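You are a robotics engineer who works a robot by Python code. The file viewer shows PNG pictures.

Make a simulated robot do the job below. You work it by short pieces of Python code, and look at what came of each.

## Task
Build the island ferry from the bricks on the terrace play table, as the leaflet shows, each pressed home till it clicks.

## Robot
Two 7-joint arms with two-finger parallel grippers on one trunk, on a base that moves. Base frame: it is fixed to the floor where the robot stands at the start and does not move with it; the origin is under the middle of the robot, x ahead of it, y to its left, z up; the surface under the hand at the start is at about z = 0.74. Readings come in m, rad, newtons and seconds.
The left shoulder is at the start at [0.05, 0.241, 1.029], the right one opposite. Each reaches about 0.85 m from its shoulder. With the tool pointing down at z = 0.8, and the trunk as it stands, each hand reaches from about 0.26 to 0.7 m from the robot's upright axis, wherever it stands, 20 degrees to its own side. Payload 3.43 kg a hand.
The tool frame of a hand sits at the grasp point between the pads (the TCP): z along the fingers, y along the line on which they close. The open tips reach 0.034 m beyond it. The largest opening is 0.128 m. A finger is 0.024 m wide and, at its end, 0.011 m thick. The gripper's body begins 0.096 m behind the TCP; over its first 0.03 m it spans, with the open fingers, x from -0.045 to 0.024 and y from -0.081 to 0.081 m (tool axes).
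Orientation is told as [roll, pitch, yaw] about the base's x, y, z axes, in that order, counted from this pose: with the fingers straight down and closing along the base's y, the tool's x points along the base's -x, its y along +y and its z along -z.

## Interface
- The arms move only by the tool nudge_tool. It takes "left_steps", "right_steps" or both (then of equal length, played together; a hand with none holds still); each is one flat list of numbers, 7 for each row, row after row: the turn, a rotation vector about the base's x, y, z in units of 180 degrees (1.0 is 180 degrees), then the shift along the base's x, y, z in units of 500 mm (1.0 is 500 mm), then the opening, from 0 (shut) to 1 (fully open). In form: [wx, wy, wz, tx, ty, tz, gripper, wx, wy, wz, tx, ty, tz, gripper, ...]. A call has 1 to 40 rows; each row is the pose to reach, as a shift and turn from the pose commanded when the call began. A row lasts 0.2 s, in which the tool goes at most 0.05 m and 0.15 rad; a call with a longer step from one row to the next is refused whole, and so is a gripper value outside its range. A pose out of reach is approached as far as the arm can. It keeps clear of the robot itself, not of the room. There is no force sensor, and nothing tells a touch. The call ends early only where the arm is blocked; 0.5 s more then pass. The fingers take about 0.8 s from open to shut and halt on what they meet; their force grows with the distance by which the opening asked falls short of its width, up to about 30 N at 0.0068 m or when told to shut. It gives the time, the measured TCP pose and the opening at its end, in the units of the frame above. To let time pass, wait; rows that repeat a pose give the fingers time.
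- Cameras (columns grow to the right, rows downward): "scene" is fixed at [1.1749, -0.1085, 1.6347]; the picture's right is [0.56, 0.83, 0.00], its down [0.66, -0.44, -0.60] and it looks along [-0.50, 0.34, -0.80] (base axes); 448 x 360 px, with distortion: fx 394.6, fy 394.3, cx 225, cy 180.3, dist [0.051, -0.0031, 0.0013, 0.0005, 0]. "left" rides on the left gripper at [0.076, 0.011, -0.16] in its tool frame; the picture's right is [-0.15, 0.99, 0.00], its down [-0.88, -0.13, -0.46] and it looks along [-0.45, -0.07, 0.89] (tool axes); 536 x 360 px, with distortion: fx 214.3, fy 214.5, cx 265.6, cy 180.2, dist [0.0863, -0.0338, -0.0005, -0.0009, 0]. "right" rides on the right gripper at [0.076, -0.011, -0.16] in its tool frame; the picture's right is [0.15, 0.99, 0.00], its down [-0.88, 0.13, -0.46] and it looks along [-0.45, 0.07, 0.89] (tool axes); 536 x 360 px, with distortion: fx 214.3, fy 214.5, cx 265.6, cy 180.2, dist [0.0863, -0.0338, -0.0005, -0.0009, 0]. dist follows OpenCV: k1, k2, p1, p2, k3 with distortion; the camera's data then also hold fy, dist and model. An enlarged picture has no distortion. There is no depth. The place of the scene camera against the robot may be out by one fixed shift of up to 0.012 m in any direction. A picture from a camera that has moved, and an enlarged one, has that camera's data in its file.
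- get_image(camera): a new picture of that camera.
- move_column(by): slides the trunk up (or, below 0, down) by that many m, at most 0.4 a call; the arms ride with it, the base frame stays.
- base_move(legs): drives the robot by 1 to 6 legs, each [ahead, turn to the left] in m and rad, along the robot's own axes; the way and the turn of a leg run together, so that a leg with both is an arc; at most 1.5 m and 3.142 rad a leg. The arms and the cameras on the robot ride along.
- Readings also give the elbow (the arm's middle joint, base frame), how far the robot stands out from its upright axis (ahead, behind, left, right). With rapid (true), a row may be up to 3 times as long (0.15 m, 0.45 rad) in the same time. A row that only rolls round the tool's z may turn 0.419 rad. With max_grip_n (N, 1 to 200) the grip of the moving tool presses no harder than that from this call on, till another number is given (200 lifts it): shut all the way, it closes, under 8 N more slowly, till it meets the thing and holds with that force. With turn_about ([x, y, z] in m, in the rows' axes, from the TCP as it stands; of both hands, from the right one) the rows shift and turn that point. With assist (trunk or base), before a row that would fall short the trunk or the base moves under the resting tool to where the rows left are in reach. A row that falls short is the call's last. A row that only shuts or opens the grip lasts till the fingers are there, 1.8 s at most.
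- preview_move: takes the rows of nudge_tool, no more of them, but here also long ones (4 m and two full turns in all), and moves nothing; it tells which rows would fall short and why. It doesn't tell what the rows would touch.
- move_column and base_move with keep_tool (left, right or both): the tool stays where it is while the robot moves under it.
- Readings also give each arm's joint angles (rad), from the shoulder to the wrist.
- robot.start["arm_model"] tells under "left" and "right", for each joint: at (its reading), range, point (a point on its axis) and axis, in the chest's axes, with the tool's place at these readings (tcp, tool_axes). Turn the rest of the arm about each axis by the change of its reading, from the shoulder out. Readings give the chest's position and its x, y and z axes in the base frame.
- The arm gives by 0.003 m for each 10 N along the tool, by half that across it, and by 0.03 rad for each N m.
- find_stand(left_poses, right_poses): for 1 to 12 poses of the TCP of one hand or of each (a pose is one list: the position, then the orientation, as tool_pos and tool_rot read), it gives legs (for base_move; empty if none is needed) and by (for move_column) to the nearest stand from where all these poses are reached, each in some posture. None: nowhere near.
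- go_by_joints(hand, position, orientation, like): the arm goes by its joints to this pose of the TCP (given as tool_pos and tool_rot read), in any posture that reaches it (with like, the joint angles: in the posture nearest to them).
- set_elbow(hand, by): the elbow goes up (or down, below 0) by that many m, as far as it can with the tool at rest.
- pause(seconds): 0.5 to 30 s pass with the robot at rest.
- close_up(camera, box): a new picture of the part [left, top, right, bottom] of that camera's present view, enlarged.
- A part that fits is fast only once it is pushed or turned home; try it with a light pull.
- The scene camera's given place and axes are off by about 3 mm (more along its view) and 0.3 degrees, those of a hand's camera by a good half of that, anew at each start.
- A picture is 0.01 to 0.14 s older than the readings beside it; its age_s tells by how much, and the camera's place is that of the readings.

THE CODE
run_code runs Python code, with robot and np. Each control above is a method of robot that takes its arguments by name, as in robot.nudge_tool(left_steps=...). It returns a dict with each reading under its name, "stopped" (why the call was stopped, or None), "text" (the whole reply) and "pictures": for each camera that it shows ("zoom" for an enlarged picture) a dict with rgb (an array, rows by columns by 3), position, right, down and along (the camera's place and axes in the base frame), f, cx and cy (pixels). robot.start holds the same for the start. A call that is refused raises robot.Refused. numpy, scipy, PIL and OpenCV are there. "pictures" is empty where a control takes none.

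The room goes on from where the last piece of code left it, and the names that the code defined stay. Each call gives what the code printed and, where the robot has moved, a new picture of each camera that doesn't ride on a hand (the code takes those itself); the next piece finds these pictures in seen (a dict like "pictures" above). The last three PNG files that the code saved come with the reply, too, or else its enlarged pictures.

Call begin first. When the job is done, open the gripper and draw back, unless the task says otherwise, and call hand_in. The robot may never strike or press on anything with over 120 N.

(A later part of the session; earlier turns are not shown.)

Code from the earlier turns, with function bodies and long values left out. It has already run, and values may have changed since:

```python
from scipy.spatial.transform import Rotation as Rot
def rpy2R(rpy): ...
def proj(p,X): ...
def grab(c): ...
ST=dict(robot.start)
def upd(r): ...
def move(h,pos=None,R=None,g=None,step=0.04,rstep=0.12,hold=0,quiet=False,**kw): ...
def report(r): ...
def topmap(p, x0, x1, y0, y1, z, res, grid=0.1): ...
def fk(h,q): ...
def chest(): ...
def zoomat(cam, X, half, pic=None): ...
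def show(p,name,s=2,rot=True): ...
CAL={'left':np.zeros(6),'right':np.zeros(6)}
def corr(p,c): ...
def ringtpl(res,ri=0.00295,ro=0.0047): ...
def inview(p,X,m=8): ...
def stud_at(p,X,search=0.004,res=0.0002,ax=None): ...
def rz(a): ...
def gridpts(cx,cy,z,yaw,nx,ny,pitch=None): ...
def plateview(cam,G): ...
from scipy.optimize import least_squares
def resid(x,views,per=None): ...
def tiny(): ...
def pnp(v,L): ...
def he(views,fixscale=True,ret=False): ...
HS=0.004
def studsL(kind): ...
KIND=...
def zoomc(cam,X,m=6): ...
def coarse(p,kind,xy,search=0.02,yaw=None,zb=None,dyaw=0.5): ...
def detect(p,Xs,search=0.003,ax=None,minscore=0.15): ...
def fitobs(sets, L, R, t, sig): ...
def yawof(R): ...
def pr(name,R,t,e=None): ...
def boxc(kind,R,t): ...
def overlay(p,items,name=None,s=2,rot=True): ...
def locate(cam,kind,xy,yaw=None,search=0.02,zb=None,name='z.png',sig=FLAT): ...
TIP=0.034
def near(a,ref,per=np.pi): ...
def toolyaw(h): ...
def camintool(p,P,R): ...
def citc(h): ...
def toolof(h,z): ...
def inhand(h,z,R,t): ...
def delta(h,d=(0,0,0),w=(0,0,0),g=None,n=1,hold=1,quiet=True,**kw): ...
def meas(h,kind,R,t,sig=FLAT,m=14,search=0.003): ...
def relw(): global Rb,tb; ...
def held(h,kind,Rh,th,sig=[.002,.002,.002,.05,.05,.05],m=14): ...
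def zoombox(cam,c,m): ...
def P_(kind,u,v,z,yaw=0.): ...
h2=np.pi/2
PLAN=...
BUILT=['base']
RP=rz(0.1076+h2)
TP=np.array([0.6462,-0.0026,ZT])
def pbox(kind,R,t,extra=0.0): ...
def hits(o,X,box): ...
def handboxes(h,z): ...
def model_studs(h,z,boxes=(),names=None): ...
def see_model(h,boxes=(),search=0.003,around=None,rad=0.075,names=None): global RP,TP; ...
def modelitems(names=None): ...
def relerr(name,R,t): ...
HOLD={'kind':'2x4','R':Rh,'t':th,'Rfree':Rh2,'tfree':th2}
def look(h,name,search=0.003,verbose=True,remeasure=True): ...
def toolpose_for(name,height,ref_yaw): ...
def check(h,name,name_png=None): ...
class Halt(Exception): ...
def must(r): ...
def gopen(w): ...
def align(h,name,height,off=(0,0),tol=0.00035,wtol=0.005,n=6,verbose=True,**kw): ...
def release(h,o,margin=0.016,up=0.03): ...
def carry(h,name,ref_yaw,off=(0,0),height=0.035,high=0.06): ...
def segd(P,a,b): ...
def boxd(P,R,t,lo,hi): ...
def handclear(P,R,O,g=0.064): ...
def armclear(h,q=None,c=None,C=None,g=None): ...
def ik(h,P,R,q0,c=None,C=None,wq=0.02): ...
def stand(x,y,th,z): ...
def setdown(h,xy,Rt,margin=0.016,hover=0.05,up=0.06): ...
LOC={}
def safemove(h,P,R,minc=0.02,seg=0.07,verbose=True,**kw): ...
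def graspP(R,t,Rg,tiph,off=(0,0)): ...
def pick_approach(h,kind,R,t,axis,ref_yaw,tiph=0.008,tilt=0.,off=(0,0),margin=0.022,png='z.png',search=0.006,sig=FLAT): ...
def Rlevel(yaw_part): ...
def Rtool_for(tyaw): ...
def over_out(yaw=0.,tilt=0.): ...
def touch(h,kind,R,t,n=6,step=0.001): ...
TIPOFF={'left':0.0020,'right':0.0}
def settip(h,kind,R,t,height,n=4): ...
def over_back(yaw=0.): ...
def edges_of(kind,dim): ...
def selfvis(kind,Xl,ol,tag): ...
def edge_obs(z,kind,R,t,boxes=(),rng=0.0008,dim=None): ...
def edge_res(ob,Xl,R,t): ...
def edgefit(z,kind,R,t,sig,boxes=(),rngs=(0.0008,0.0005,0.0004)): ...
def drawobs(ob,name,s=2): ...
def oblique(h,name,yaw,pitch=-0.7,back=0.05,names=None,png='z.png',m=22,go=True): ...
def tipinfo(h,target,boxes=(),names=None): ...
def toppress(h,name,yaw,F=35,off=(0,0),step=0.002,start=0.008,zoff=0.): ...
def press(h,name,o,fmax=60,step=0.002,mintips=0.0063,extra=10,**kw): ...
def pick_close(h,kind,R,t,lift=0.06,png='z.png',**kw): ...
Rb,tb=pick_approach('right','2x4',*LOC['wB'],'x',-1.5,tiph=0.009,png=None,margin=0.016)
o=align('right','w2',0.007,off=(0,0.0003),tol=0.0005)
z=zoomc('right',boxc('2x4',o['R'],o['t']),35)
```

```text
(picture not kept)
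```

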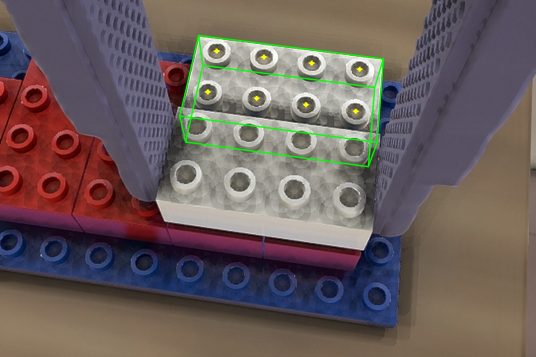

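```python
tiny()
o=press('right','w2',o)
assert o['home']
release('right',o);check('right','w2');BUILT.append('w2')
oblique('right','w2',0.11,names=['w1','w2'],png='z1.png')
safemove('right',[0.66,0.03,0.90],rpy2R([0,-0.3,0]),verbose=False)
r=upd(robot.base_move(legs=[[0.13,0]]));report(r);print(r['robot x, y, heading'],r['right_tool_pos'],r['stopped'])
safemove('right',[0.90,0.07,0.86],rpy2R([0,-0.38,-0.05]))
Rb,tb=pick_approach('right','2x4',*LOC['wD'],'y',0,tiph=0.006,tilt=-0.38,off=(0.0,0))
```

```text
w2 d(mm) [-0.1  -0.2   5.28] w(mrad) [-3.   2.3 -3.6] tips 14.31 | model n 18/18 med 0.05 | held n 8 med 0.06 inhand [-0.38  0.04 43.04]
-0N:2.99(0.0,-0.4) 5N:2.57(0.1,-0.4) 11N:2.44(0.1,-0.4) 18N:2.32(0.1,-0.4) 24N:2.13(0.1,-0.5) 30N:1.95(0.1,-0.4) 28N:-0.58(0.1,-0.5) 34N:-0.66(0.1,-0.5) 41N:-0.73(0.1,-0.5)
home end w [-9.   1.2 -3.1] tips 8.28 inhand [-0.37  0.02 43.02]
check w2 d [-0.07 -0.39 -0.27] w [-14.7   6.   -3.8] model n 22 med 0.05; part n 8 med 0.03 plate [644.4  -3.4 738.6] 1.6879
w1: height error 0.04 mm (n 8, med 0.04, max 0.08; model n 28 med 0.05)
w2: height error 0.06 mm (n 8, med 0.06, max 0.07; model n 28 med 0.05)
[0.1256, 0.2586, 0.489] [0.7756, 0.0912, 0.8993] None
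right [0.9002, 0.0698, 0.8596] [0.003, -0.377, -0.052] q [1.41, 1.044, -1.538, 1.145, -1.841, 1.143, -2.431] elbow [0.5512, -0.0763, 1.1194] clear [0.361 0.263 0.221 0.426 0.167 0.097]
right [0.9486, 0.0669, 0.8272] [0.001, -0.374, -0.051] q [1.356, 0.826, -1.508, 0.698, -1.758, 1.056, -2.672] elbow [0.5748, -0.0162, 1.0974] clear [0.311 0.289 0.292 0.398 0.119 0.054]
before closing t [ 3.38 -0.51 43.91] rpy [-3.1384  0.3767  0.0034] n 8 med 0.046 max 0.08
part [959.5  66.6 738.6] clear [0.293 0.276 0.299 0.396 0.12  0.055] q [1.269, 0.763, -1.497, 0.586, -1.731, 0.965, -2.717]
at 537 s; pictures: scene, t.png, z1.png, z.png
```

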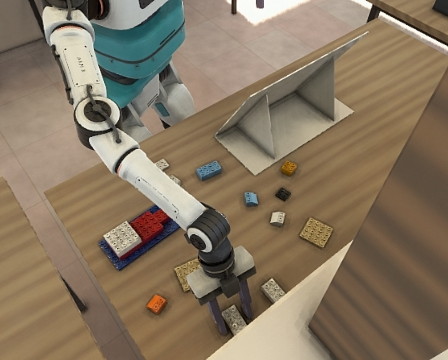

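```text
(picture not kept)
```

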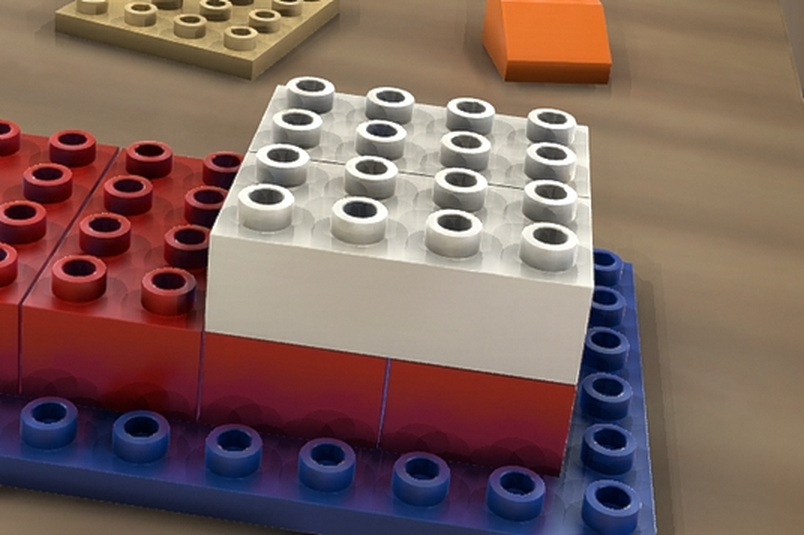

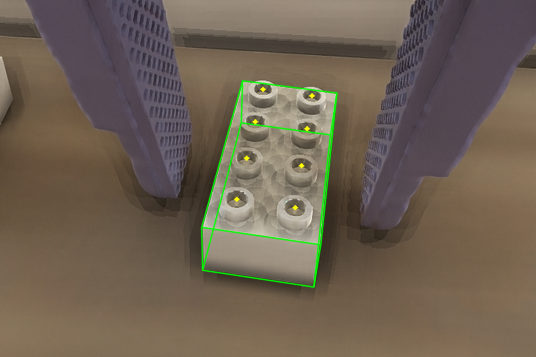

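```python
tiny()
BIAS=0.0004
pick_close('right','2x4',Rb,tb,png=None)
safemove('right',[0.82,0.15,0.85],Rtool_for(0),verbose=False)
R_,t_,z=setdown('right',[0.82,0.16],Rtool_for(0.0))
Rb,tb=pick_approach('right','2x4',R_,t_,'y',0,tiph=0.009,png=None)
pick_close('right','2x4',Rb,tb,png=None)
safemove('right',[0.72,0.10,0.89],Rtool_for(-0.7),verbose=False)
o=carry('right','w3',-1.46,off=(0.002,0),height=0.028,high=0.055)
o=align('right','w3',0.008,off=(0.002,0),tol=0.0008,n=2)
o=align('right','w3',0.007,off=(0.0003,0),tol=0.0005)
z=zoomc('right',boxc('2x4',o['R'],o['t']),35);overlay(z,modelitems(['w1','w2','r5']),'z.png',1.0);
```

```text
closed gap 0.0303 t [ 3.39 -0.16 43.81] rpy [-3.1376  0.3764  0.0047] n 8 med 0.056 max 0.09
change on lifting: mm [-0.36 -0.    0.64] mrad [ 1.6 -3.6  1.5] gap 0.0303
lifted t [ 3.35 -0.14 43.84] rpy [-3.1379  0.3761  0.0039] n 8 med 0.065 max 0.25
set down 2x4 t [820.23 157.11 737.74] rpy [-0.     -0.     -3.1276] n 8 med 0.028 max 0.06
right [0.8197, 0.1579, 0.8266] [0.001, -0.002, 0.016] q [1.403, 0.834, -1.552, 1.038, -1.616, 1.422, -2.461] elbow [0.5795, -0.0168, 1.106] clear [0.314 0.225 0.186 0.398 0.156 0.151]
before closing t [-0.21 -0.87 43.06] rpy [-3.1389 -0.0014  0.0016] n 8 med 0.029 max 0.10
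part [819.6 158.3 738.2] clear [0.303 0.219 0.188 0.397 0.156 0.151] q [1.325, 0.801, -1.557, 0.976, -1.62, 1.34, -2.487]
closed gap 0.0306 t [-0.17 -0.17 42.79] rpy [-3.1391 -0.0015  0.0017] n 8 med 0.080 max 0.15
change on lifting: mm [ 0.04 -0.08 -0.13] mrad [ 4.4 -0.1  0.3] gap 0.0306
lifted t [-0.15 -0.18 42.73] rpy [-3.1392 -0.0017  0.0025] n 8 med 0.052 max 0.15
w3 d(mm) [ 1.35 -2.19 54.28] w(mrad) [-3.8  1.4  4.6] tips 62.97 | model n 24/25 med 0.07 | held n 8 med 0.06 inhand [-0.13 -0.13 42.69]
aligned 2 w3 d [ 1.14 -0.02 27.57] w [-3.4  0.3 -2.4] inhand [-0.16 -0.13 42.74]
aligned 1 w3 d [ 1.36 -0.44  8.46] w [-1.4  1.3 -3.7] inhand [-0.16 -0.13 42.75]
aligned 4 w3 d [-0.04 -0.09  6.6 ] w [-1.2  1.5 -3.5] inhand [-0.16 -0.12 42.75]
at 564 s; pictures: scene, t.png, z.png
```

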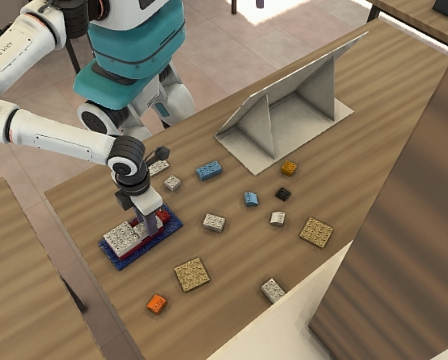

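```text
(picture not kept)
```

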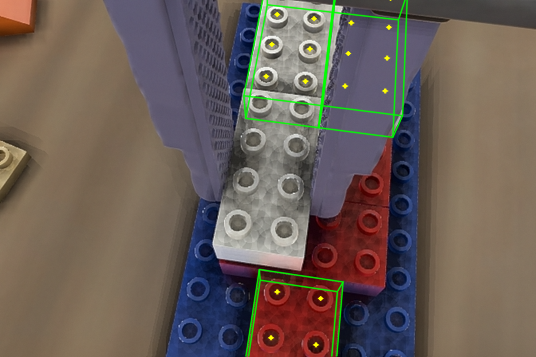

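```python
tiny()
o=press('right','w3',o)
assert o['home']
release('right',o);check('right','w3');BUILT.append('w3')
delta('right',[0,0,0.03])
safemove('right',[0.80,0.14,0.88],rpy2R([0,-0.2,-0.3]),verbose=False)
Rb,tb=pick_approach('right','2x4',*LOC['wC'],'y',0,tiph=0.006,tilt=-0.42,png='z1.png')
pick_close('right','2x4',Rb,tb,png=None)
safemove('right',[0.82,0.16,0.85],Rtool_for(0),verbose=False)
R_,t_,z=setdown('right',[0.82,0.16],Rtool_for(0.0));LOC['wC']=(R_,t_)
```

```text
w3 d(mm) [-0.06 -0.15  5.6 ] w(mrad) [-1.4  1.3 -3.7] tips 14.32 | model n 24/24 med 0.10 | held n 8 med 0.06 inhand [-0.15 -0.13 42.72]
3N:4.06(0.1,-0.0) 9N:3.67(0.0,-0.0) 15N:3.54(0.0,-0.0) 21N:3.42(0.0,-0.0) 28N:3.28(0.0,-0.0) 33N:2.93(0.0,-0.1) 31N:0.38(0.0,-0.1) 38N:0.34(-0.0,-0.1) 44N:0.32(-0.0,-0.1)
home end w [-2.9  2.7  0.4] tips 9.07 inhand [-0.19 -0.12 42.75]
check w3 d [ 0.06 -0.07  0.34] w [-1.6 -0.7 -0.1] model n 27 med 0.09; part n 8 med 0.03 plate [643.5  -3.  737.6] 1.6834
right [0.9462, 0.1766, 0.8284] [0.0, -0.419, 0.054] q [1.363, 0.66, -1.52, 0.712, -1.845, 1.033, -2.571] elbow [0.5883, 0.0342, 1.0976] clear [0.263 0.21  0.162 0.386 0.125 0.052]
before closing t [ 4.63 -0.49 44.44] rpy [-3.1406 -0.4234  3.1399] n 8 med 0.046 max 0.11
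part [962.  177.  737.7] clear [0.239 0.201 0.225 0.387 0.125 0.052] q [1.283, 0.588, -1.515, 0.581, -1.831, 0.937, -2.616]
closed gap 0.0307 t [ 5.29 -0.07 43.97] rpy [-3.1389 -0.423   3.1404] n 8 med 0.046 max 0.10
change on lifting: mm [ 0.08  0.   -0.22] mrad [-0.2  0.8  4.2] gap 0.0307
lifted t [ 5.21 -0.07 44.06] rpy [-3.1411 -0.4225 -3.1375] n 8 med 0.051 max 0.20
set down 2x4 t [821.36 160.8  737.66] rpy [ 0.     -0.     -0.0047] n 8 med 0.016 max 0.04
at 592 s; pictures: scene, t.png, z1.png
```

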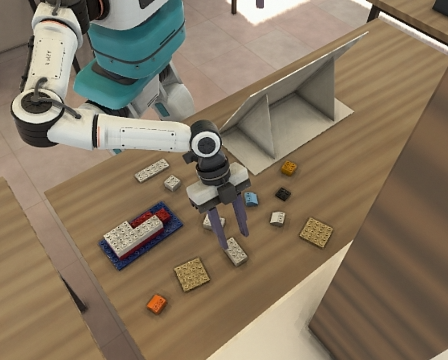

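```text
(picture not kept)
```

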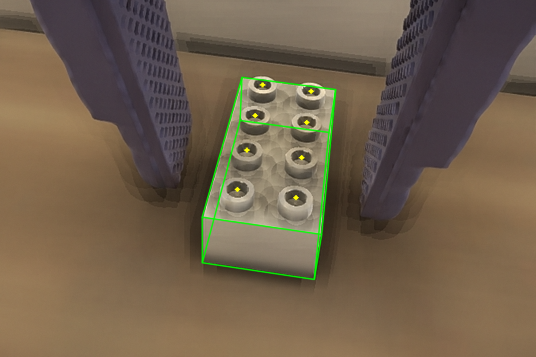

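```python
tiny()
Rb,tb=pick_approach('right','2x4',*LOC['wC'],'x',-1.57,tiph=0.0212,png=None,margin=0.012)
Rb,tb=settip('right','2x4',Rb,tb,0.0210-TIPOFF['right'])
pick_close('right','2x4',Rb,tb,lift=0.02,png=None,max_grip_n=20)
p=corr(grab('right'),CAL['right']);P,Rt=toolof('right',p)
z=zoomc('right',boxc('2x4',Rt@HOLD['R'],Rt@HOLD['t']+P),14);show(z,'z.png',1.6)
```

```text
right [0.8202, 0.1602, 0.8292] [-0.004, 0.0, -1.571] q [1.365, 0.826, -1.477, 1.028, -1.658, 1.452, -0.88] elbow [0.5772, -0.0163, 1.1003] clear [0.311 0.162 0.117 0.397 0.154 0.117]
before closing t [ 0.48 -0.25 55.68] rpy [ 3.1409 -0.0003  1.5698] n 8 med 0.030 max 0.04
part [821.  160.8 738.3] clear [0.302 0.218 0.192 0.396 0.154 0.117] q [1.309, 0.798, -1.484, 0.979, -1.665, 1.386, -0.89]
tip height 19.41
closed gap 0.0568 t [ 0.14 -0.15 55.26] rpy [-3.1404 -0.005   1.5774] n 8 med 0.067 max 0.13
change on lifting: mm [0.07 0.02 0.06] mrad [-0.6  4.2 -0.8] gap 0.0568
lifted t [ 0.13 -0.15 55.26] rpy [-3.1407 -0.0049  1.5772] n 8 med 0.070 max 0.14
at 605 s; pictures: scene, t.png, z.png
```

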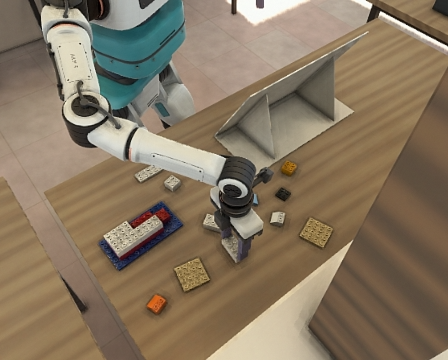

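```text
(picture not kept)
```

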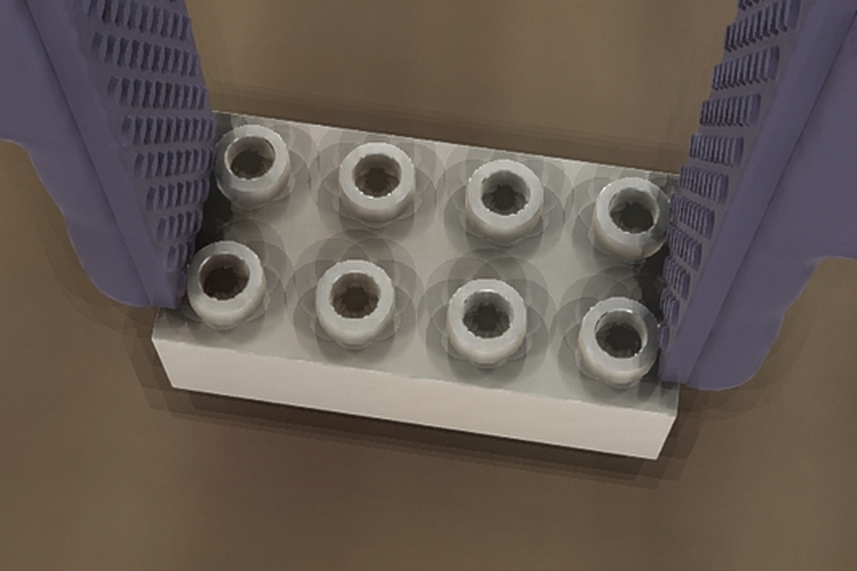

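```python
tiny()
must(delta('right',[0,0,0.06],n=5))
safemove('right',[0.72,0.10,0.885],Rtool_for(-0.7),verbose=False,step=0.02,rstep=0.08)
safemove('right',[0.64,0.03,0.885],Rtool_for(0.11),verbose=False,step=0.02,rstep=0.08)
o=carry('right','w4',0.11,off=(0.002,0.002),height=0.028,high=0.05)
o=align('right','w4',0.009,off=(0.002,0.002),tol=0.0008,n=2)
o=align('right','w4',0.007,off=(0.0002,0.0002),tol=0.0004)
z=zoomc('right',boxc('2x4',o['R'],o['t']),30);overlay(z,modelitems(['w3','w2']),'z.png',1.3);
```

```text
w4 d(mm) [ 2.01  3.01 49.37] w(mrad) [ 1.4 -3.1  1.8] tips 70.78 | model n 14/15 med 0.04 | held n 8 med 0.07 inhand [-0.01 -0.14 55.41]
aligned 1 w4 d [ 2.05  1.74 27.28] w [ 2.1 -4.   1.8] inhand [ 0.02 -0.14 55.33]
aligned 1 w4 d [1.91 1.96 8.96] w [ 2.2 -3.8  1.8] inhand [-0.   -0.14 55.38]
aligned 4 w4 d [ 0.47 -0.56  7.28] w [-2.6  3.   0.6] inhand [ 0.04 -0.15 55.3 ]
at 618 s; pictures: scene, t.png, z.png
```

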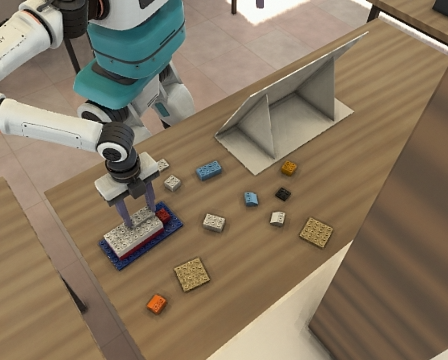

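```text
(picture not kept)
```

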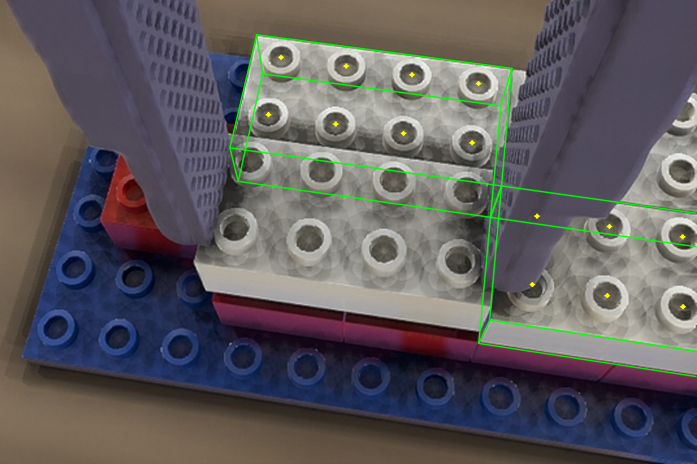

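```python
tiny()
delta('right',RP@np.array([-0.0002,0,-0.0015]));o=look('right','w4')
d0=o['d'][2];cmd=0
for i in range(6):
    delta('right',[0,0,-0.0008]);cmd+=0.0008;o=look('right','w4')
    if cmd-(d0-o['d'][2])>0.001: break
o['over']=cmd-(d0-o['d'][2]);print('over',o['over'])
delta('right',[0,0,max(0,o['over']-0.0005)])
delta('right',g=gopen(0.0568+0.007),hold=0,max_grip_n=200)
delta('right',[0,0,0.03],n=4)
d,w,R_,t_=check('right','w4','z.png')
```

```text
w4 d(mm) [ 0.38 -0.8   6.26] w(mrad) [-3.7  3.1  0.1] tips 27.56 | model n 21/21 med 0.07 | held n 8 med 0.08 inhand [ 0.04 -0.15 55.3 ]
w4 d(mm) [ 0.4  -0.86  5.08] w(mrad) [-3.4  2.6  0.5] tips 26.42 | model n 21/21 med 0.05 | held n 8 med 0.08 inhand [ 0.02 -0.14 55.34]
w4 d(mm) [ 0.43 -0.86  4.21] w(mrad) [-2.4  3.6 -0.1] tips 25.55 | model n 17/17 med 0.05 | held n 8 med 0.08 inhand [ 0.02 -0.15 55.34]
w4 d(mm) [ 0.43 -0.86  4.08] w(mrad) [-3.1  2.4  0.9] tips 25.39 | model n 21/21 med 0.05 | held n 8 med 0.08 inhand [ 0.04 -0.15 55.31]
w4 d(mm) [ 0.96 -0.28  3.31] w(mrad) [-4.   3.7  0.4] tips 24.64 | model n 21/21 med 0.06 | held n 8 med 0.08 inhand [ 0.02 -0.15 55.33]
w4 d(mm) [ 1.03 -0.12  3.36] w(mrad) [1.7 0.5 1.8] tips 24.71 | model n 21/21 med 0.06 | held n 8 med 0.08 inhand [ 0.02 -0.14 55.35]
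over 0.0010936773607684719
check w4 d [1.19 0.2  3.98] w [-4.1  0.7  1.7] model n 24 med 0.05; part n 8 med 0.02 plate [644.5  -4.7 737.2] 1.685
at 623 s; pictures: scene, t.png, z.png
```

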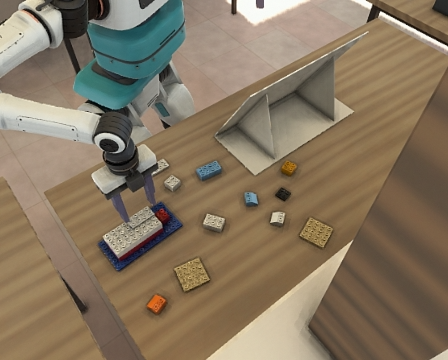

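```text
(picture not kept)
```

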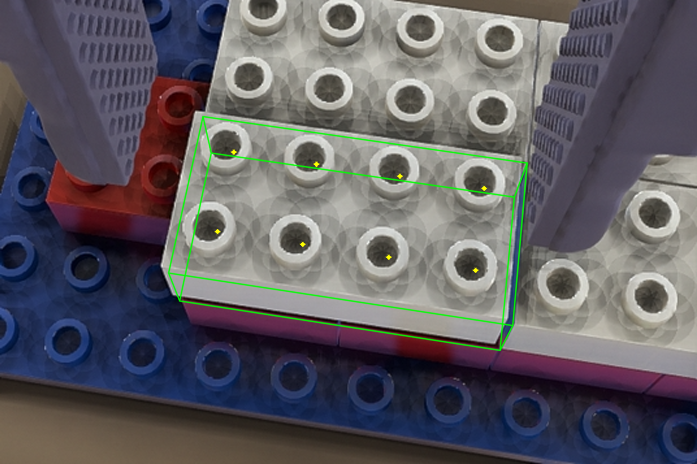

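```python
tiny()
T=PLAN['w4'];Rg=rpy2R([0,0,near(yawof(RP),-1.46,h2)])
tgt=T['t']+np.array([0.032+0.012+0.006,0,0.014])
delta('right',[0,0,0.02])
safemove('right',RP@tgt+TP+[0,0,TIP+0.05],Rg,verbose=False)
delta('right',g=0.0,hold=0)
bx=lambda:[pbox('2x4',RP@T['R'],RP@T['t']+TP,HS+0.005)]
for hh in [0.02,0.0,0.0]:
    d,Rt,n=tipinfo('right',tgt,bx());w=Rot.from_matrix(Rg@Rt.T).as_rotvec();w[np.abs(w)<0.003]=0
    must(delta('right',RP@(np.array([0,0,hh])-d),w,n=3))
d,Rt,n=tipinfo('right',tgt,bx());print(d*1000,n);d0=d;cmd=0
for i in range(9):
    delta('right',RP@np.array([-0.001,0,0]));cmd+=0.001
    d,Rt,n=tipinfo('right',tgt,bx());print(i,np.round(d*1000,2),n,np.round(TP*1000,1),round(yawof(RP),4))
    if cmd-(d0[0]-d[0])>0.0012: break
z=zoomc('right',boxc('2x4',RP@T['R'],RP@T['t']+TP),35);show(z,'z1.png',1.2)
delta('right',RP@np.array([0.005,0,0]));delta('right',[0,0,0.04],n=3)
delta('right',g=0.7,hold=0)
d,w,R_,t_=check('right','w4','z.png')
```

```text
[ 0.9124  0.33   -0.1786] 14
0 [-0.55  0.04 -0.06] 14 [644.3  -3.8 738.5] 1.6863
1 [-1.49  0.66 -0.13] 17 [645.8  -4.3 738.2] 1.6854
2 [-2.94  0.6   0.  ] 13 [644.1  -5.5 738. ] 1.6835
3 [-3.82  0.71 -0.04] 16 [643.9  -6.  738.2] 1.6853
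4 [-4.34 -0.01 -0.22] 16 [644.1  -5.2 738.7] 1.6848
5 [-5.    0.6  -0.17] 16 [644.9  -5.  739.1] 1.6857
6 [-6.47  0.56 -0.12] 17 [645.   -4.5 738.8] 1.6855
7 [-6.63  0.55 -0.17] 17 [645.2  -5.4 738.1] 1.6869
8 [-6.64  0.51 -0.11] 16 [645.3  -5.6 738.1] 1.6864
check w4 d [ 0.18 -0.12  3.95] w [ 2.6 -2.8  0.5] model n 29 med 0.05; part n 8 med 0.03 plate [644.7  -5.2 737.3] 1.6845
at 640 s; pictures: scene, t.png, z1.png, z.png
```

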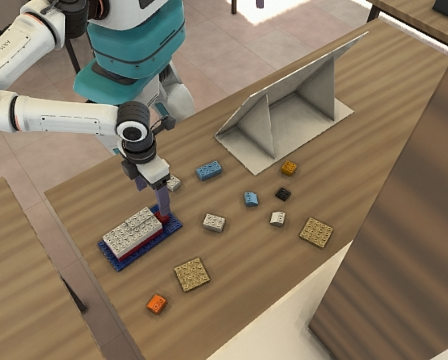

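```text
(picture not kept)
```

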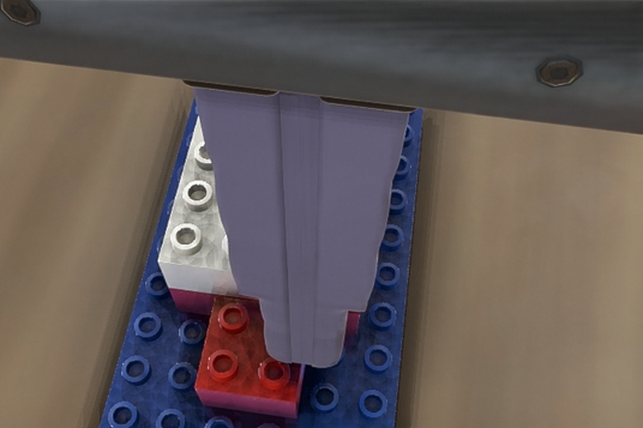

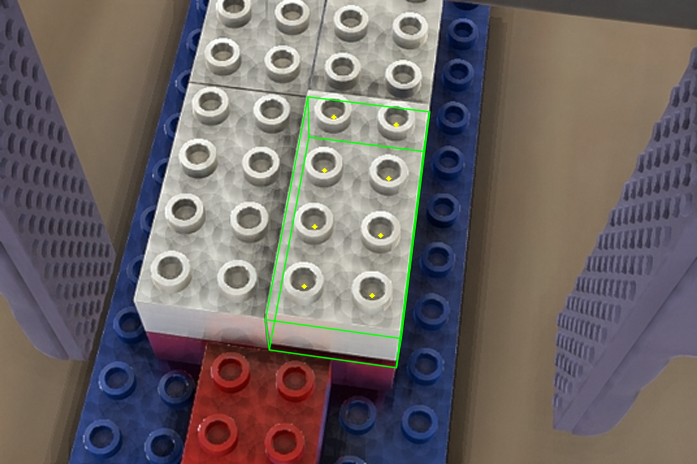

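```python
tiny()
toppress('right','w4',-1.46,F=50,start=0.011)
BUILT.append('w4')
safemove('right',[0.62,0.02,0.88],rpy2R([0,-0.2,-0.3]),verbose=False)
oblique('right','w4',0.11,names=['w3','w4'],png='z1.png')
```

```text
start [ 0.17  0.24 10.96] 26
-0N:8.89 1N:7.41 1N:5.22 6N:4.87 12N:4.67 18N:4.45 25N:4.40 30N:4.07 29N:1.53 35N:1.46 42N:1.49 48N:1.45 55N:1.42 xy [0.1 0.2]
right hand would fall short: row 4, 5, 6 (row 4: joint 4 at its end (1 is at the shoulder); short by 0.013 m and 0.105 rad; the last pose is in reach with the trunk moved by 0.05 m; with assist the robot looks for a place from which the rows are in reach)
Traceback (most recent call last):
  File "code78", line 6, in <module>
    oblique('right','w4',0.11,names=['w3','w4'],png='z1.png')
    ~~~~~~~^^^^^^^^^^^^^^^^^^^^^^^^^^^^^^^^^^^^^^^^^^^^^^^^^^
  File "code66", line 9, in oblique
    safemove(h,tip-Rg[:,2]*TIP,Rg,g=1.0,verbose=False)
    ~~~~~~~~^^^^^^^^^^^^^^^^^^^^^^^^^^^^^^^^^^^^^^^^^^
  File "code44", line 7, in safemove
    if 'every row is in reach' not in pv: print(pv);raise Halt('preview')
                                                    ^^^^^^^^^^^^^^^^^^^^^
Halt: preview
at 658 s; pictures: scene, t.png
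```

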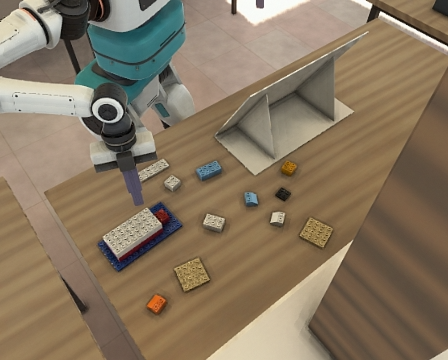

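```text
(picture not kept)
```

```python
tiny()
oblique('right','w4',0.11,pitch=-0.5,back=0.03,names=['w3','w4'],png='z1.png')
safemove('right',[0.70,0.13,0.88],rpy2R([0,0,-1.5]),verbose=False)
R_,t_=LOC['w23']
Rb,tb=pick_approach('right','2x3',R_,t_,'y',-2.486,tiph=0.008,off=(-0.007,0),png=None)
pick_close('right','2x3',Rb,tb,png=None)
safemove('right',[0.68,0.10,0.89],Rtool_for(-1.6),verbose=False)
o=carry('right','w5',-1.46,off=(0.002,0),height=0.028,high=0.055)
o=align('right','w5',0.008,off=(0.002,0),tol=0.0008,n=2)
o=align('right','w5',0.007,off=(0.0004,0),tol=0.0005)
z=zoomc('right',boxc('2x3',o['R'],o['t']),35);overlay(z,modelitems(['w3','w4','r5']),'z.png',1.0);
```

```text
w3: height error 0.07 mm (n 8, med 0.02, max 0.03; model n 33 med 0.05)
w4: height error 0.15 mm (n 8, med 0.03, max 0.07; model n 33 med 0.05)
right [0.7183, 0.1616, 0.8276] [0.006, 0.002, -2.489] q [1.166, 1.056, -1.255, 1.621, -1.777, 1.541, 0.375] elbow [0.5479, -0.0864, 1.0765] clear [0.359 0.164 0.119 0.434 0.258 0.208]
before closing t [ 6.95 -0.47 42.27] rpy [ 3.1404 -0.002   0.0026] n 6 med 0.023 max 0.03
part [724.5 165.7 738.3] clear [0.355 0.159 0.131 0.436 0.257 0.207] q [1.087, 1.031, -1.281, 1.566, -1.813, 1.438, 0.349]
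closed gap 0.0304 t [ 6.9  -0.04 42.19] rpy [ 3.1404 -0.002   0.0015] n 6 med 0.074 max 0.13
change on lifting: mm [ 0.06 -0.12  0.02] mrad [4.7 2.  1.4] gap 0.0304
lifted t [ 6.87 -0.03 42.29] rpy [ 3.1405 -0.0022  0.0015] n 6 med 0.061 max 0.16
w5 d(mm) [ 4.47 -1.49 55.53] w(mrad) [-0.2  1.6  1.6] tips 63.71 | model n 13/13 med 0.04 | held n 6 med 0.07 inhand [ 6.88 -0.02 42.19]
aligned 1 w5 d [ 1.16  0.05 28.16] w [-0.9  2.1 -2. ] inhand [ 6.87 -0.02 42.22]
aligned 2 w5 d [1.31 0.2  7.59] w [-2.   0.9 -1. ] inhand [ 6.91 -0.04 42.13]
aligned 2 w5 d [-0.08 -0.12  7.46] w [-1.7  1.6 -1.5] inhand [ 6.87 -0.03 42.22]
at 682 s; pictures: scene, t.png, z1.png, z.png
```

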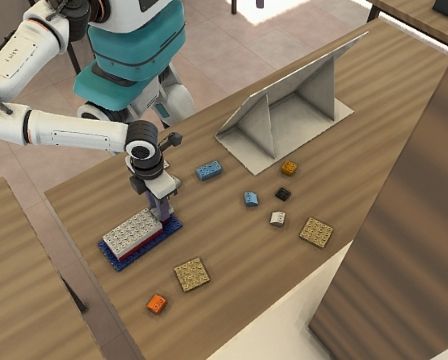

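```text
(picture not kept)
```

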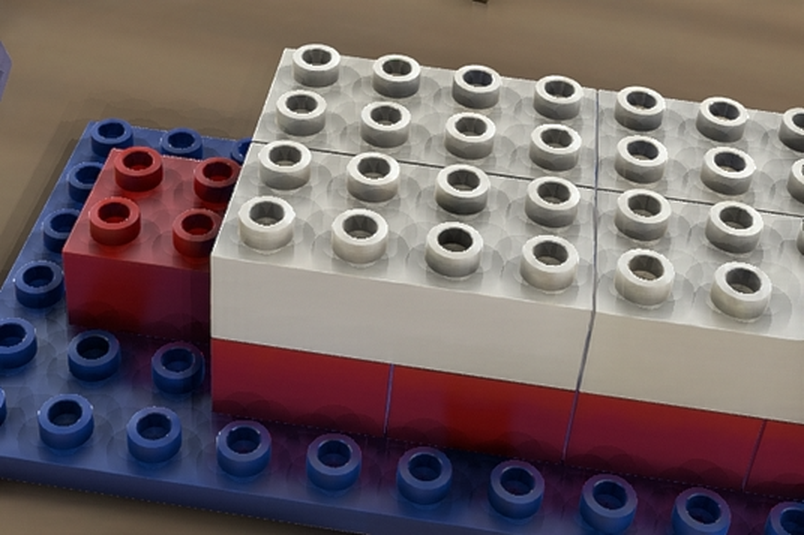

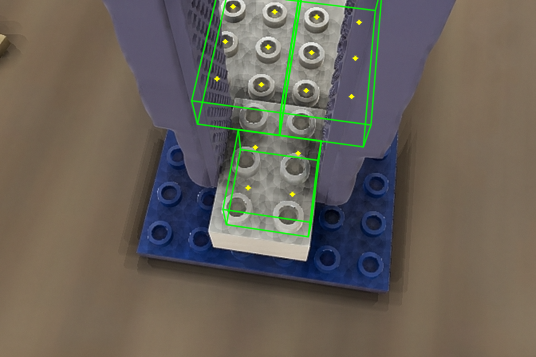

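```python
tiny()
o=press('right','w5',o,fmax=45,mintips=None,extra=20)
assert o['home']
release('right',o);check('right','w5');BUILT.append('w5')
delta('right',[0,0,0.02])
oblique('right','w5',0.11,pitch=-0.5,back=0.03,names=['w4','w5'],png='z1.png')
safemove('right',[0.75,0.05,0.88],rpy2R([0,0,-1.0]),verbose=False)
Rb,tb=pick_approach('right','p4x4',*LOC['tA'],'y',-1.7,tiph=0.003,png='z.png')
Rb,tb,hs=touch('right','p4x4',Rb,tb,8)
```

```text
w5 d(mm) [-0.06 -0.05  5.38] w(mrad) [-1.9  2.5 -1.5] tips 13.55 | model n 11/11 med 0.04 | held n 6 med 0.06 inhand [ 6.9  -0.03 42.17]
2N:3.65(0.1,-0.1) 8N:3.27(0.0,-0.1) 13N:2.85(0.1,-0.1) 14N:1.03(-0.0,-0.1) 17N:0.08(0.0,-0.1) 24N:0.13(0.1,-0.1)
home end w [-2.   1.5 -0.8] tips 8.33 inhand [ 6.87 -0.03 42.2 ]
check w5 d [-0.28 -0.14 -0.37] w [-1.8 10.1  0.1] model n 15 med 0.04; part n 6 med 0.01 plate [644.6  -6.8 738.4] 1.6866
  !! right hand out of reach, approached as far as the arm can: row 4 (row 4: joint 4 at its end (1 is at the shoulder); short by 0.003 m and 0.052 rad)
right pos [0.5999 0.0595 0.8406] rot [ 0.011 -0.487  0.055] gap 0.1279 stopped None
Traceback (most recent call last):
  File "code80", line 7, in <module>
    oblique('right','w5',0.11,pitch=-0.5,back=0.03,names=['w4','w5'],png='z1.png')
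    ~~~~~~~^^^^^^^^^^^^^^^^^^^^^^^^^^^^^^^^^^^^^^^^^^^^^^^^^^^^^^^^^^^^^^^^^^^^^^^
  File "code66", line 9, in oblique
    safemove(h,tip-Rg[:,2]*TIP,Rg,g=1.0,verbose=False)
    ~~~~~~~~^^^^^^^^^^^^^^^^^^^^^^^^^^^^^^^^^^^^^^^^^^
  File "code44", line 12, in safemove
    must(move(h,Pi,Ri,quiet=True,**kw));worst=np.minimum(worst,armclear(h))
    ~~~~^^^^^^^^^^^^^^^^^^^^^^^^^^^^^^^
  File "code32", line 5, in must
    if r['stopped'] or r.get('short'): raise Halt('move fell short or was stopped')
                                       ^^^^^^^^^^^^^^^^^^^^^^^^^^^^^^^^^^^^^^^^^^^^
Halt: move fell short or was stopped
at 694 s; pictures: scene, t.png
```

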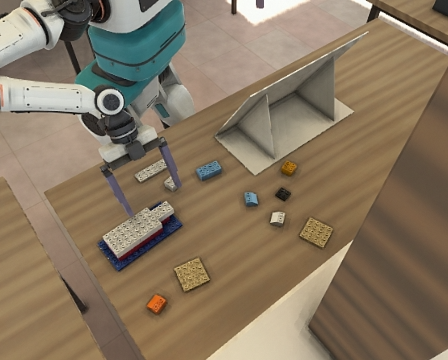

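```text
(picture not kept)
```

```python
tiny()
oblique('right','w5',0.11,names=['w4','w5'],png='z1.png',go=False)
safemove('right',[0.75,0.05,0.88],rpy2R([0,0,-1.0]),verbose=False)
Rb,tb=pick_approach('right','p4x4',*LOC['tA'],'y',-1.7,tiph=0.003,png='z.png')
Rb,tb,hs=touch('right','p4x4',Rb,tb,8)
```

```text
w4: height error 0.04 mm (n 6, med 0.03, max 0.08; model n 23 med 0.04)
w5: height error 0.08 mm (n 6, med 0.04, max 0.08; model n 23 med 0.04)
right [0.8093, 0.0466, 0.8256] [-0.003, 0.002, -1.706] q [1.148, 1.073, -1.166, 1.155, -1.759, 1.52, -0.895] elbow [0.5421, -0.0882, 1.082] clear [0.363 0.294 0.23  0.438 0.173 0.133]
before closing t [-0.37 -0.5  37.74] rpy [-3.1415 -0.0016  0.0049] n 16 med 0.034 max 0.08
part [810.   46.9 738.6] clear [0.356 0.3   0.262 0.437 0.172 0.132] q [1.068, 1.031, -1.183, 1.084, -1.768, 1.408, -0.927]
tip heights [3.68 3.   1.6  1.3  1.36]
at 705 s; pictures: scene, t.png, z1.png, z.png
```

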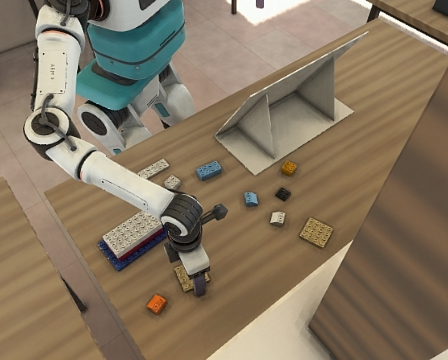

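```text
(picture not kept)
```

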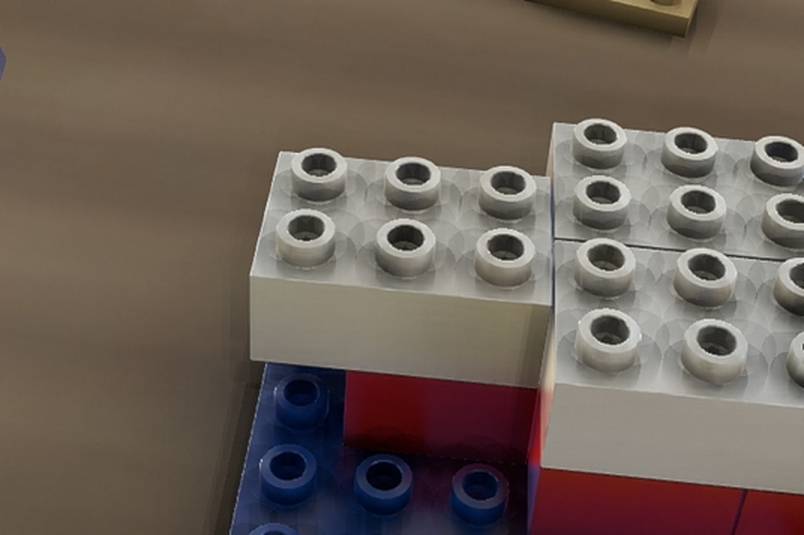

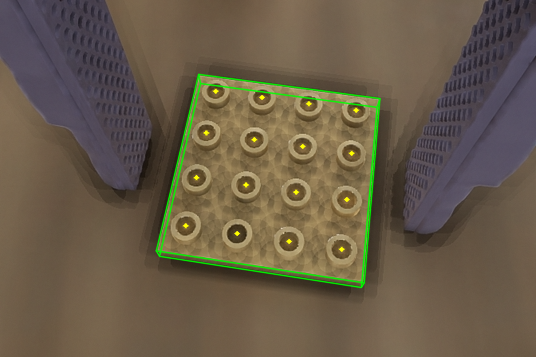

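```python
tiny()
TIPOFF['right']=0.0013;BIAS=0.0002
delta('right',[0,0,0.0022])
Rb,tb=settip('right','p4x4',Rb,tb,0.0008)
pick_close('right','p4x4',Rb,tb,png=None)
safemove('right',[0.76,0.0,0.89],Rtool_for(-1.6),verbose=False)
o=carry('right','t1',-1.46,height=0.02,high=0.05)
o=align('right','t1',0.007,tol=0.0004,wtol=0.004)
z=zoomc('right',boxc('p4x4',o['R'],o['t']),25);overlay(z,modelitems(['w3','w4']),'z.png',1.0);
```

```text
tip height 0.57
closed gap 0.0627 t [ 0.3  -0.11 35.55] rpy [ 3.1414 -0.002   0.0044] n 16 med 0.048 max 0.12
change on lifting: mm [ 0.01  0.01 -0.01] mrad [-0.9  1.6 -0.1] gap 0.0627
lifted t [ 0.27 -0.09 35.61] rpy [ 3.1414 -0.0027  0.004 ] n 16 med 0.057 max 0.11
t1 d(mm) [-0.13  0.55 50.86] w(mrad) [-4.4 -8.  -0. ] tips 52.57 | model n 13/13 med 0.08 | held n 16 med 0.05 inhand [ 0.22 -0.05 35.71]
NOT aligned 2 t1 d [-0.38 -0.85 20.24] w [11.8 10.5 -0.7] inhand [ 0.23 -0.06 35.67]
aligned 5 t1 d [0.09 0.22 7.  ] w [-4.4 -5.3 -0.8] inhand [ 0.24 -0.06 35.67]
at 718 s; pictures: scene, t.png, z.png
```

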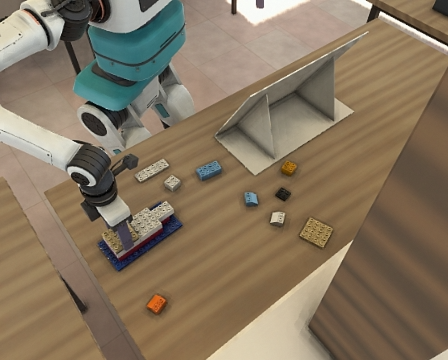

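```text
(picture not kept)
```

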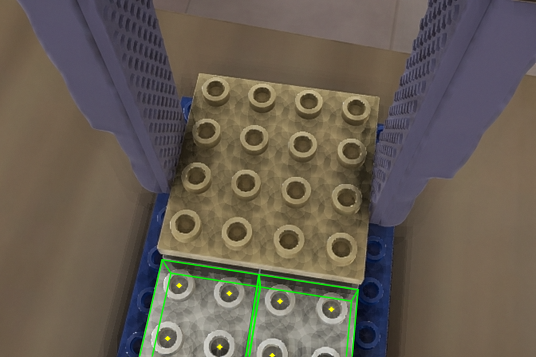

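```python
tiny()
o=press('right','t1',o,fmax=76,mintips=0.0,step=0.0025)
z=zoomc('right',boxc('p4x4',o['R'],o['t']),25);show(z,'z.png',1.0)
delta('right',[0,0,max(0,o['over']-0.0007)]);o['over']=0
```

```text
t1 d(mm) [0.02 0.14 5.25] w(mrad) [-5.  -4.4 -2. ] tips 6.94 | model n 13/13 med 0.09 | held n 16 med 0.04 inhand [ 0.23 -0.06 35.68]
9N:5.05(0.0,0.1) 16N:4.91(0.0,0.1) 27N:5.55(0.1,0.1) 35N:5.44(0.1,0.1) 43N:5.43(0.1,0.1) 51N:5.23(0.1,0.1) 59N:5.07(0.1,0.1) 63N:4.00(0.1,0.1) 62N:1.87(0.0,0.1) 70N:1.81(0.0,0.1) 78N:1.73(0.0,0.1)
NOT HOME end w [-10.6  -1.1  -3.9] tips 2.64 inhand [ 0.23 -0.11 34.91]
at 725 s; pictures: scene, t.png, z.png
```

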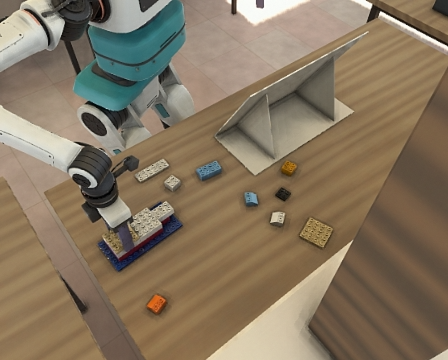

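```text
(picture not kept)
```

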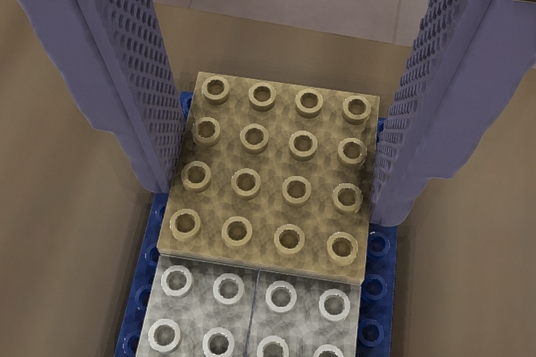

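```python
tiny()
release('right',o);BUILT.append('t1');check('right','t1')
delta('right',[0,0,0.02])
oblique('right','t1',0.11,pitch=-0.5,back=0.03,names=['t1'],png='z1.png',m=10)
```

```text
check t1 d [0.03 0.07 2.19] w [-15.1   0.9  -1.5] model n 12 med 0.05; part n 16 med 0.02 plate [645.5  -5.1 736. ] 1.6903
t1: height error 0.41 mm (n 16, med 0.23, max 0.36; model n 14 med 0.05)
at 734 s; pictures: scene, t.png, z1.png
```

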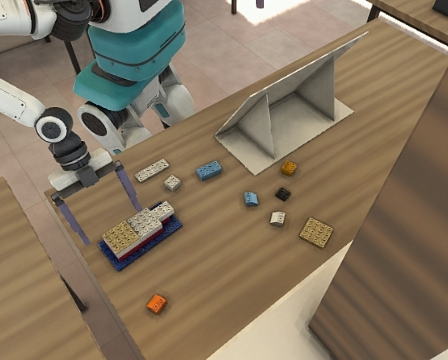

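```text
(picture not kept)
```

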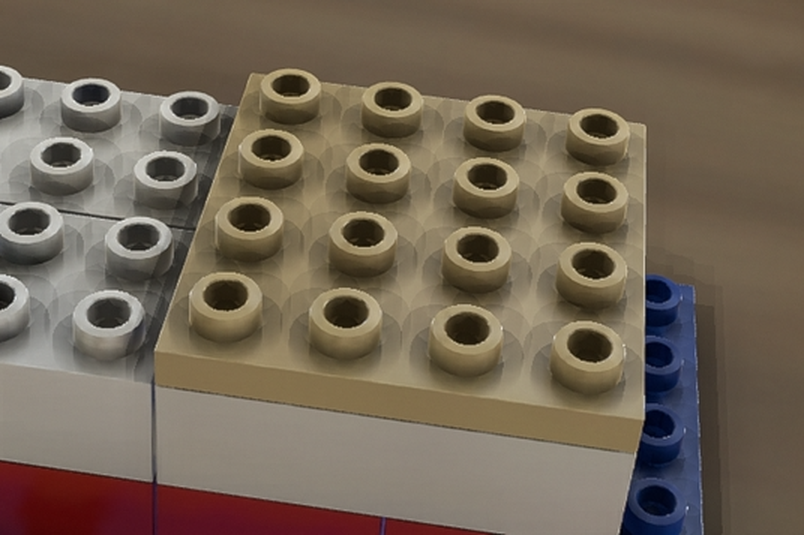

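```python
tiny()
def audit(h,png=None,names=None,search=0.003):
    global RP,TP
    p=corr(grab(h),CAL[h]);sets=[];names=names or BUILT
    see_model(h,[],0.005)
    for nm in names:
        L=model_studs(h,p,names=[nm]);L=L[inview(p,L@RP.T+TP,4)] if len(L) else L
        if not len(L): continue
        groups=[L] if nm!='base' else [g for g in (L[L[:,0]<-0.03],L[np.abs(L[:,0])<=0.03],L[L[:,0]>0.03]) if len(g)]
        for g in groups:
            z=zoombox(h,proj(p,g@RP.T+TP),14);obs=detect(z,g@RP.T+TP,search)
            if obs: sets.append((nm,z,g,obs))
    ns=[n for n in names if n!='base' and any(s[0]==n for s in sets)]
    def f(x,split=False):
        R=Rot.from_rotvec(x[3:6]).as_matrix()@RP;out={}
        for nm,z,g,obs in sets:
            X=(g[[k for k,_ in obs]]+[0,0,x[6+ns.index(nm)] if nm in ns else 0])@R.T+TP+x[:3]
            dist=np.linalg.norm(X-z['position'],axis=1)[:,None]
            out.setdefault(nm,[]).append(((proj(z,X)-np.array([u for _,u in obs]))/z['f']*dist*1000).ravel())
        out={k:np.concatenate(v) for k,v in out.items()}
        return out if split else np.r_[np.concatenate(list(out.values()))/0.06,x[6:]/0.002]
    s=least_squares(f,np.zeros(6+len(ns)),x_scale=1e-3,loss='soft_l1');e=f(s.x,True)
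    print(' '.join(f"{n}:{(s.x[6+ns.index(n)]*1000 if n in ns else 0):+.2f}(n{len(e[n])//2},{np.sqrt((e[n]**2).mean()):.2f})" for n in e))
    if png:
        X=np.vstack([boxc(k,R,t) for k,R,t in modelitems()]);show(zoombox(h,proj(p,X),4),png,2)
safemove('right',[0.60,-0.005,0.865],rpy2R([0,-0.45,0.11]),verbose=False)
audit('right','z.png')
```

```text
base:+0.00(n15,0.05) w3:+0.04(n8,0.03) w4:+0.27(n8,0.06) w5:+0.24(n6,0.03) t1:+0.22(n13,0.10)
at 735 s; pictures: scene, t.png, z.png
```

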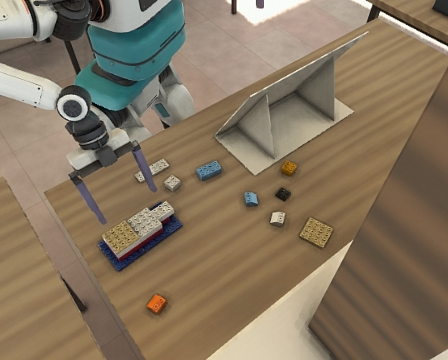

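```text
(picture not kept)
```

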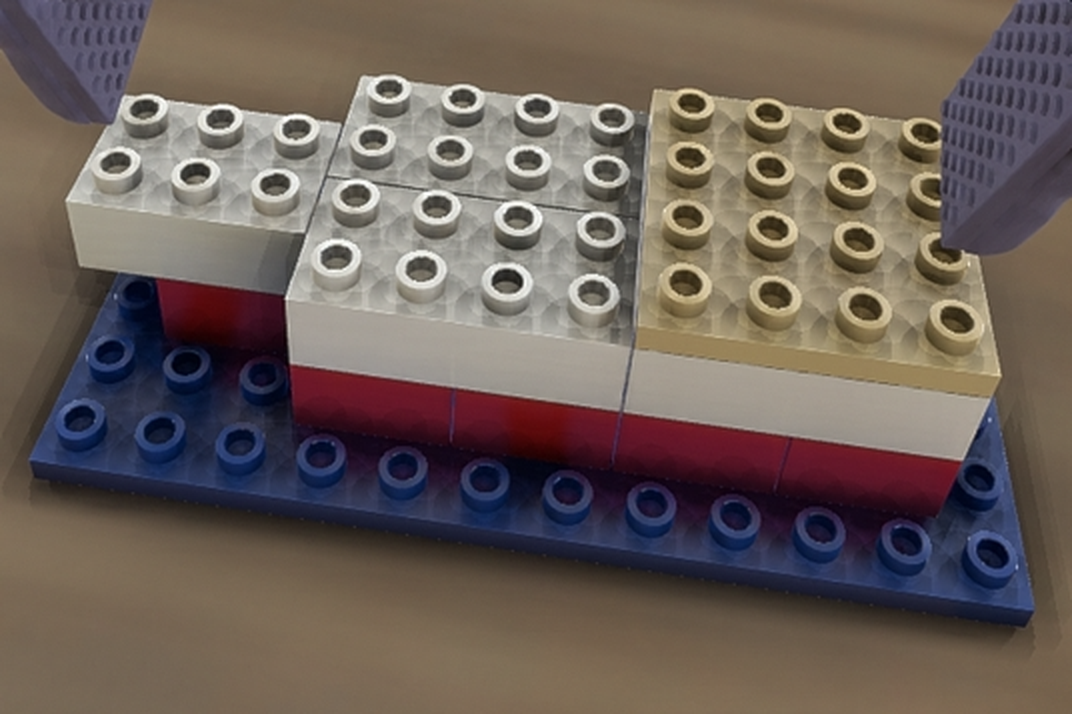

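```python
tiny()
def look(h,name,search=0.003,verbose=True,remeasure=True,rad=0.12):
    k=HOLD['kind']
    p=corr(grab(h),CAL[h]);P,Rt=toolof(h,p)
    z,e,n=see_model(h,[pbox(k,Rt@HOLD['R'],Rt@HOLD['t']+P,HS)],search,PLAN[name]['t'],rad=rad)
    Rh_,th_,e2=HOLD['R'],HOLD['t'],[0]
    if remeasure:
        if HOLD.get('edges'): Rh_,th_,e2,z2,_,_=held_e(h,k,HOLD['R'],HOLD['t'],sig=[.002,.002,HOLD.get('sz',.001),.001,.001,.02])
        else: Rh_,th_,e2,z2,_,_=held(h,k,HOLD['R'],HOLD['t'],sig=[.002,.002,HOLD.get('sz',.001),.001,.001,.02])
    P,Rt=toolof(h,z);R,t=Rt@Rh_,Rt@th_+P
    d,w=relerr(name,R,t)
    tz=(RP.T@(P-TP))[2]-TIP-PLAN[name]['t'][2]
    if verbose: print(f'{name} d(mm)',np.round(d*1000,2),'w(mrad)',np.round(w*1000,1),f'tips {tz*1000:.2f} | model n {len(e)}/{n} med {np.median(e):.2f} z {TP[2]*1000:.1f} | held n {len(e2)} med {np.median(e2):.2f} inhand',np.round(th_*1000,2))
    return dict(d=d,w=w,z=z,R=R,t=t,tips=tz,P=P,Rt=Rt,th=th_,Rh=Rh_)
safemove('right',[0.72,0.10,0.90],rpy2R([0,-0.3,0.2]),verbose=False)
safemove('right',[0.86,0.33,0.85],rpy2R([0,-0.42,0.41]))
Rb,tb=pick_approach('right','p4x4',*LOC['tB'],'y',0.41,tiph=0.003,tilt=-0.42,png='z.png',off=(0,0))
Rb,tb,hs=touch('right','p4x4',Rb,tb,8)
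```

```text
right [0.8594, 0.3295, 0.8487] [0.0, -0.417, 0.407] q [1.199, 0.555, -1.121, 1.086, -2.178, 1.274, -2.587] elbow [0.5809, 0.0624, 1.0546] clear [0.23  0.111 0.085 0.391 0.195 0.104]
right [0.8791, 0.36, 0.8307] [0.005, -0.419, 0.416] q [1.232, 0.401, -1.134, 0.817, -2.175, 1.183, -2.686] elbow [0.5786, 0.1073, 1.0592] clear [0.183 0.094 0.098 0.39  0.174 0.089]
before closing t [ 2.15  0.9  40.62] rpy [-2.7283 -0.0002  1.568 ] n 16 med 0.056 max 0.10
part [892.1 366.2 738.6] clear [0.168 0.08  0.117 0.398 0.175 0.091] q [1.173, 0.347, -1.161, 0.698, -2.183, 1.07, -2.705]
tip heights [1.92 2.46 1.36 1.35 1.33]
at 748 s; pictures: scene, t.png, z.png
```

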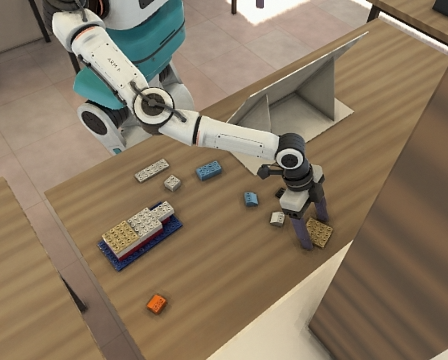

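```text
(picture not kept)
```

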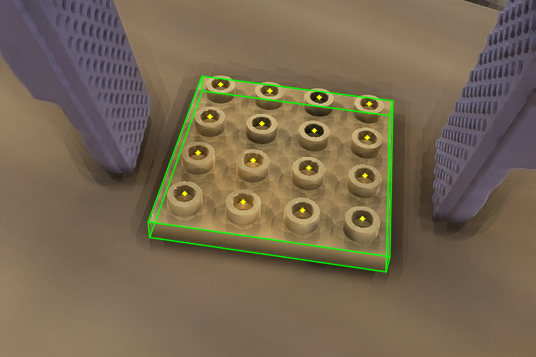

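```python
tiny()
delta('right',[0,0,0.0026])
Rb,tb=settip('right','p4x4',Rb,tb,0.0006)
pick_close('right','p4x4',Rb,tb,lift=0.04,png='z.png')
```

```text
tip height 0.62
closed gap 0.0627 t [ 2.23 -0.04 40.53] rpy [-2.7278  0.0001  1.5713] n 16 med 0.059 max 0.11
change on lifting: mm [-0.   -0.01  0.04] mrad [ 0.  -0.2 -0.1] gap 0.0627
lifted t [ 2.21 -0.02 40.55] rpy [-2.729   0.0008  1.5716] n 16 med 0.033 max 0.12
at 753 s; pictures: scene, t.png, z.png
```

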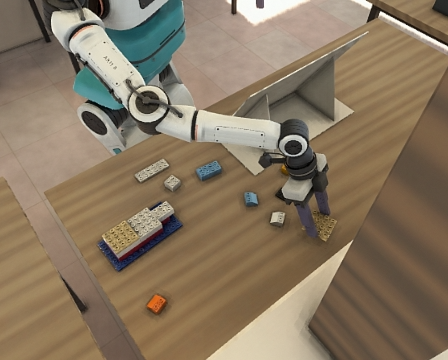

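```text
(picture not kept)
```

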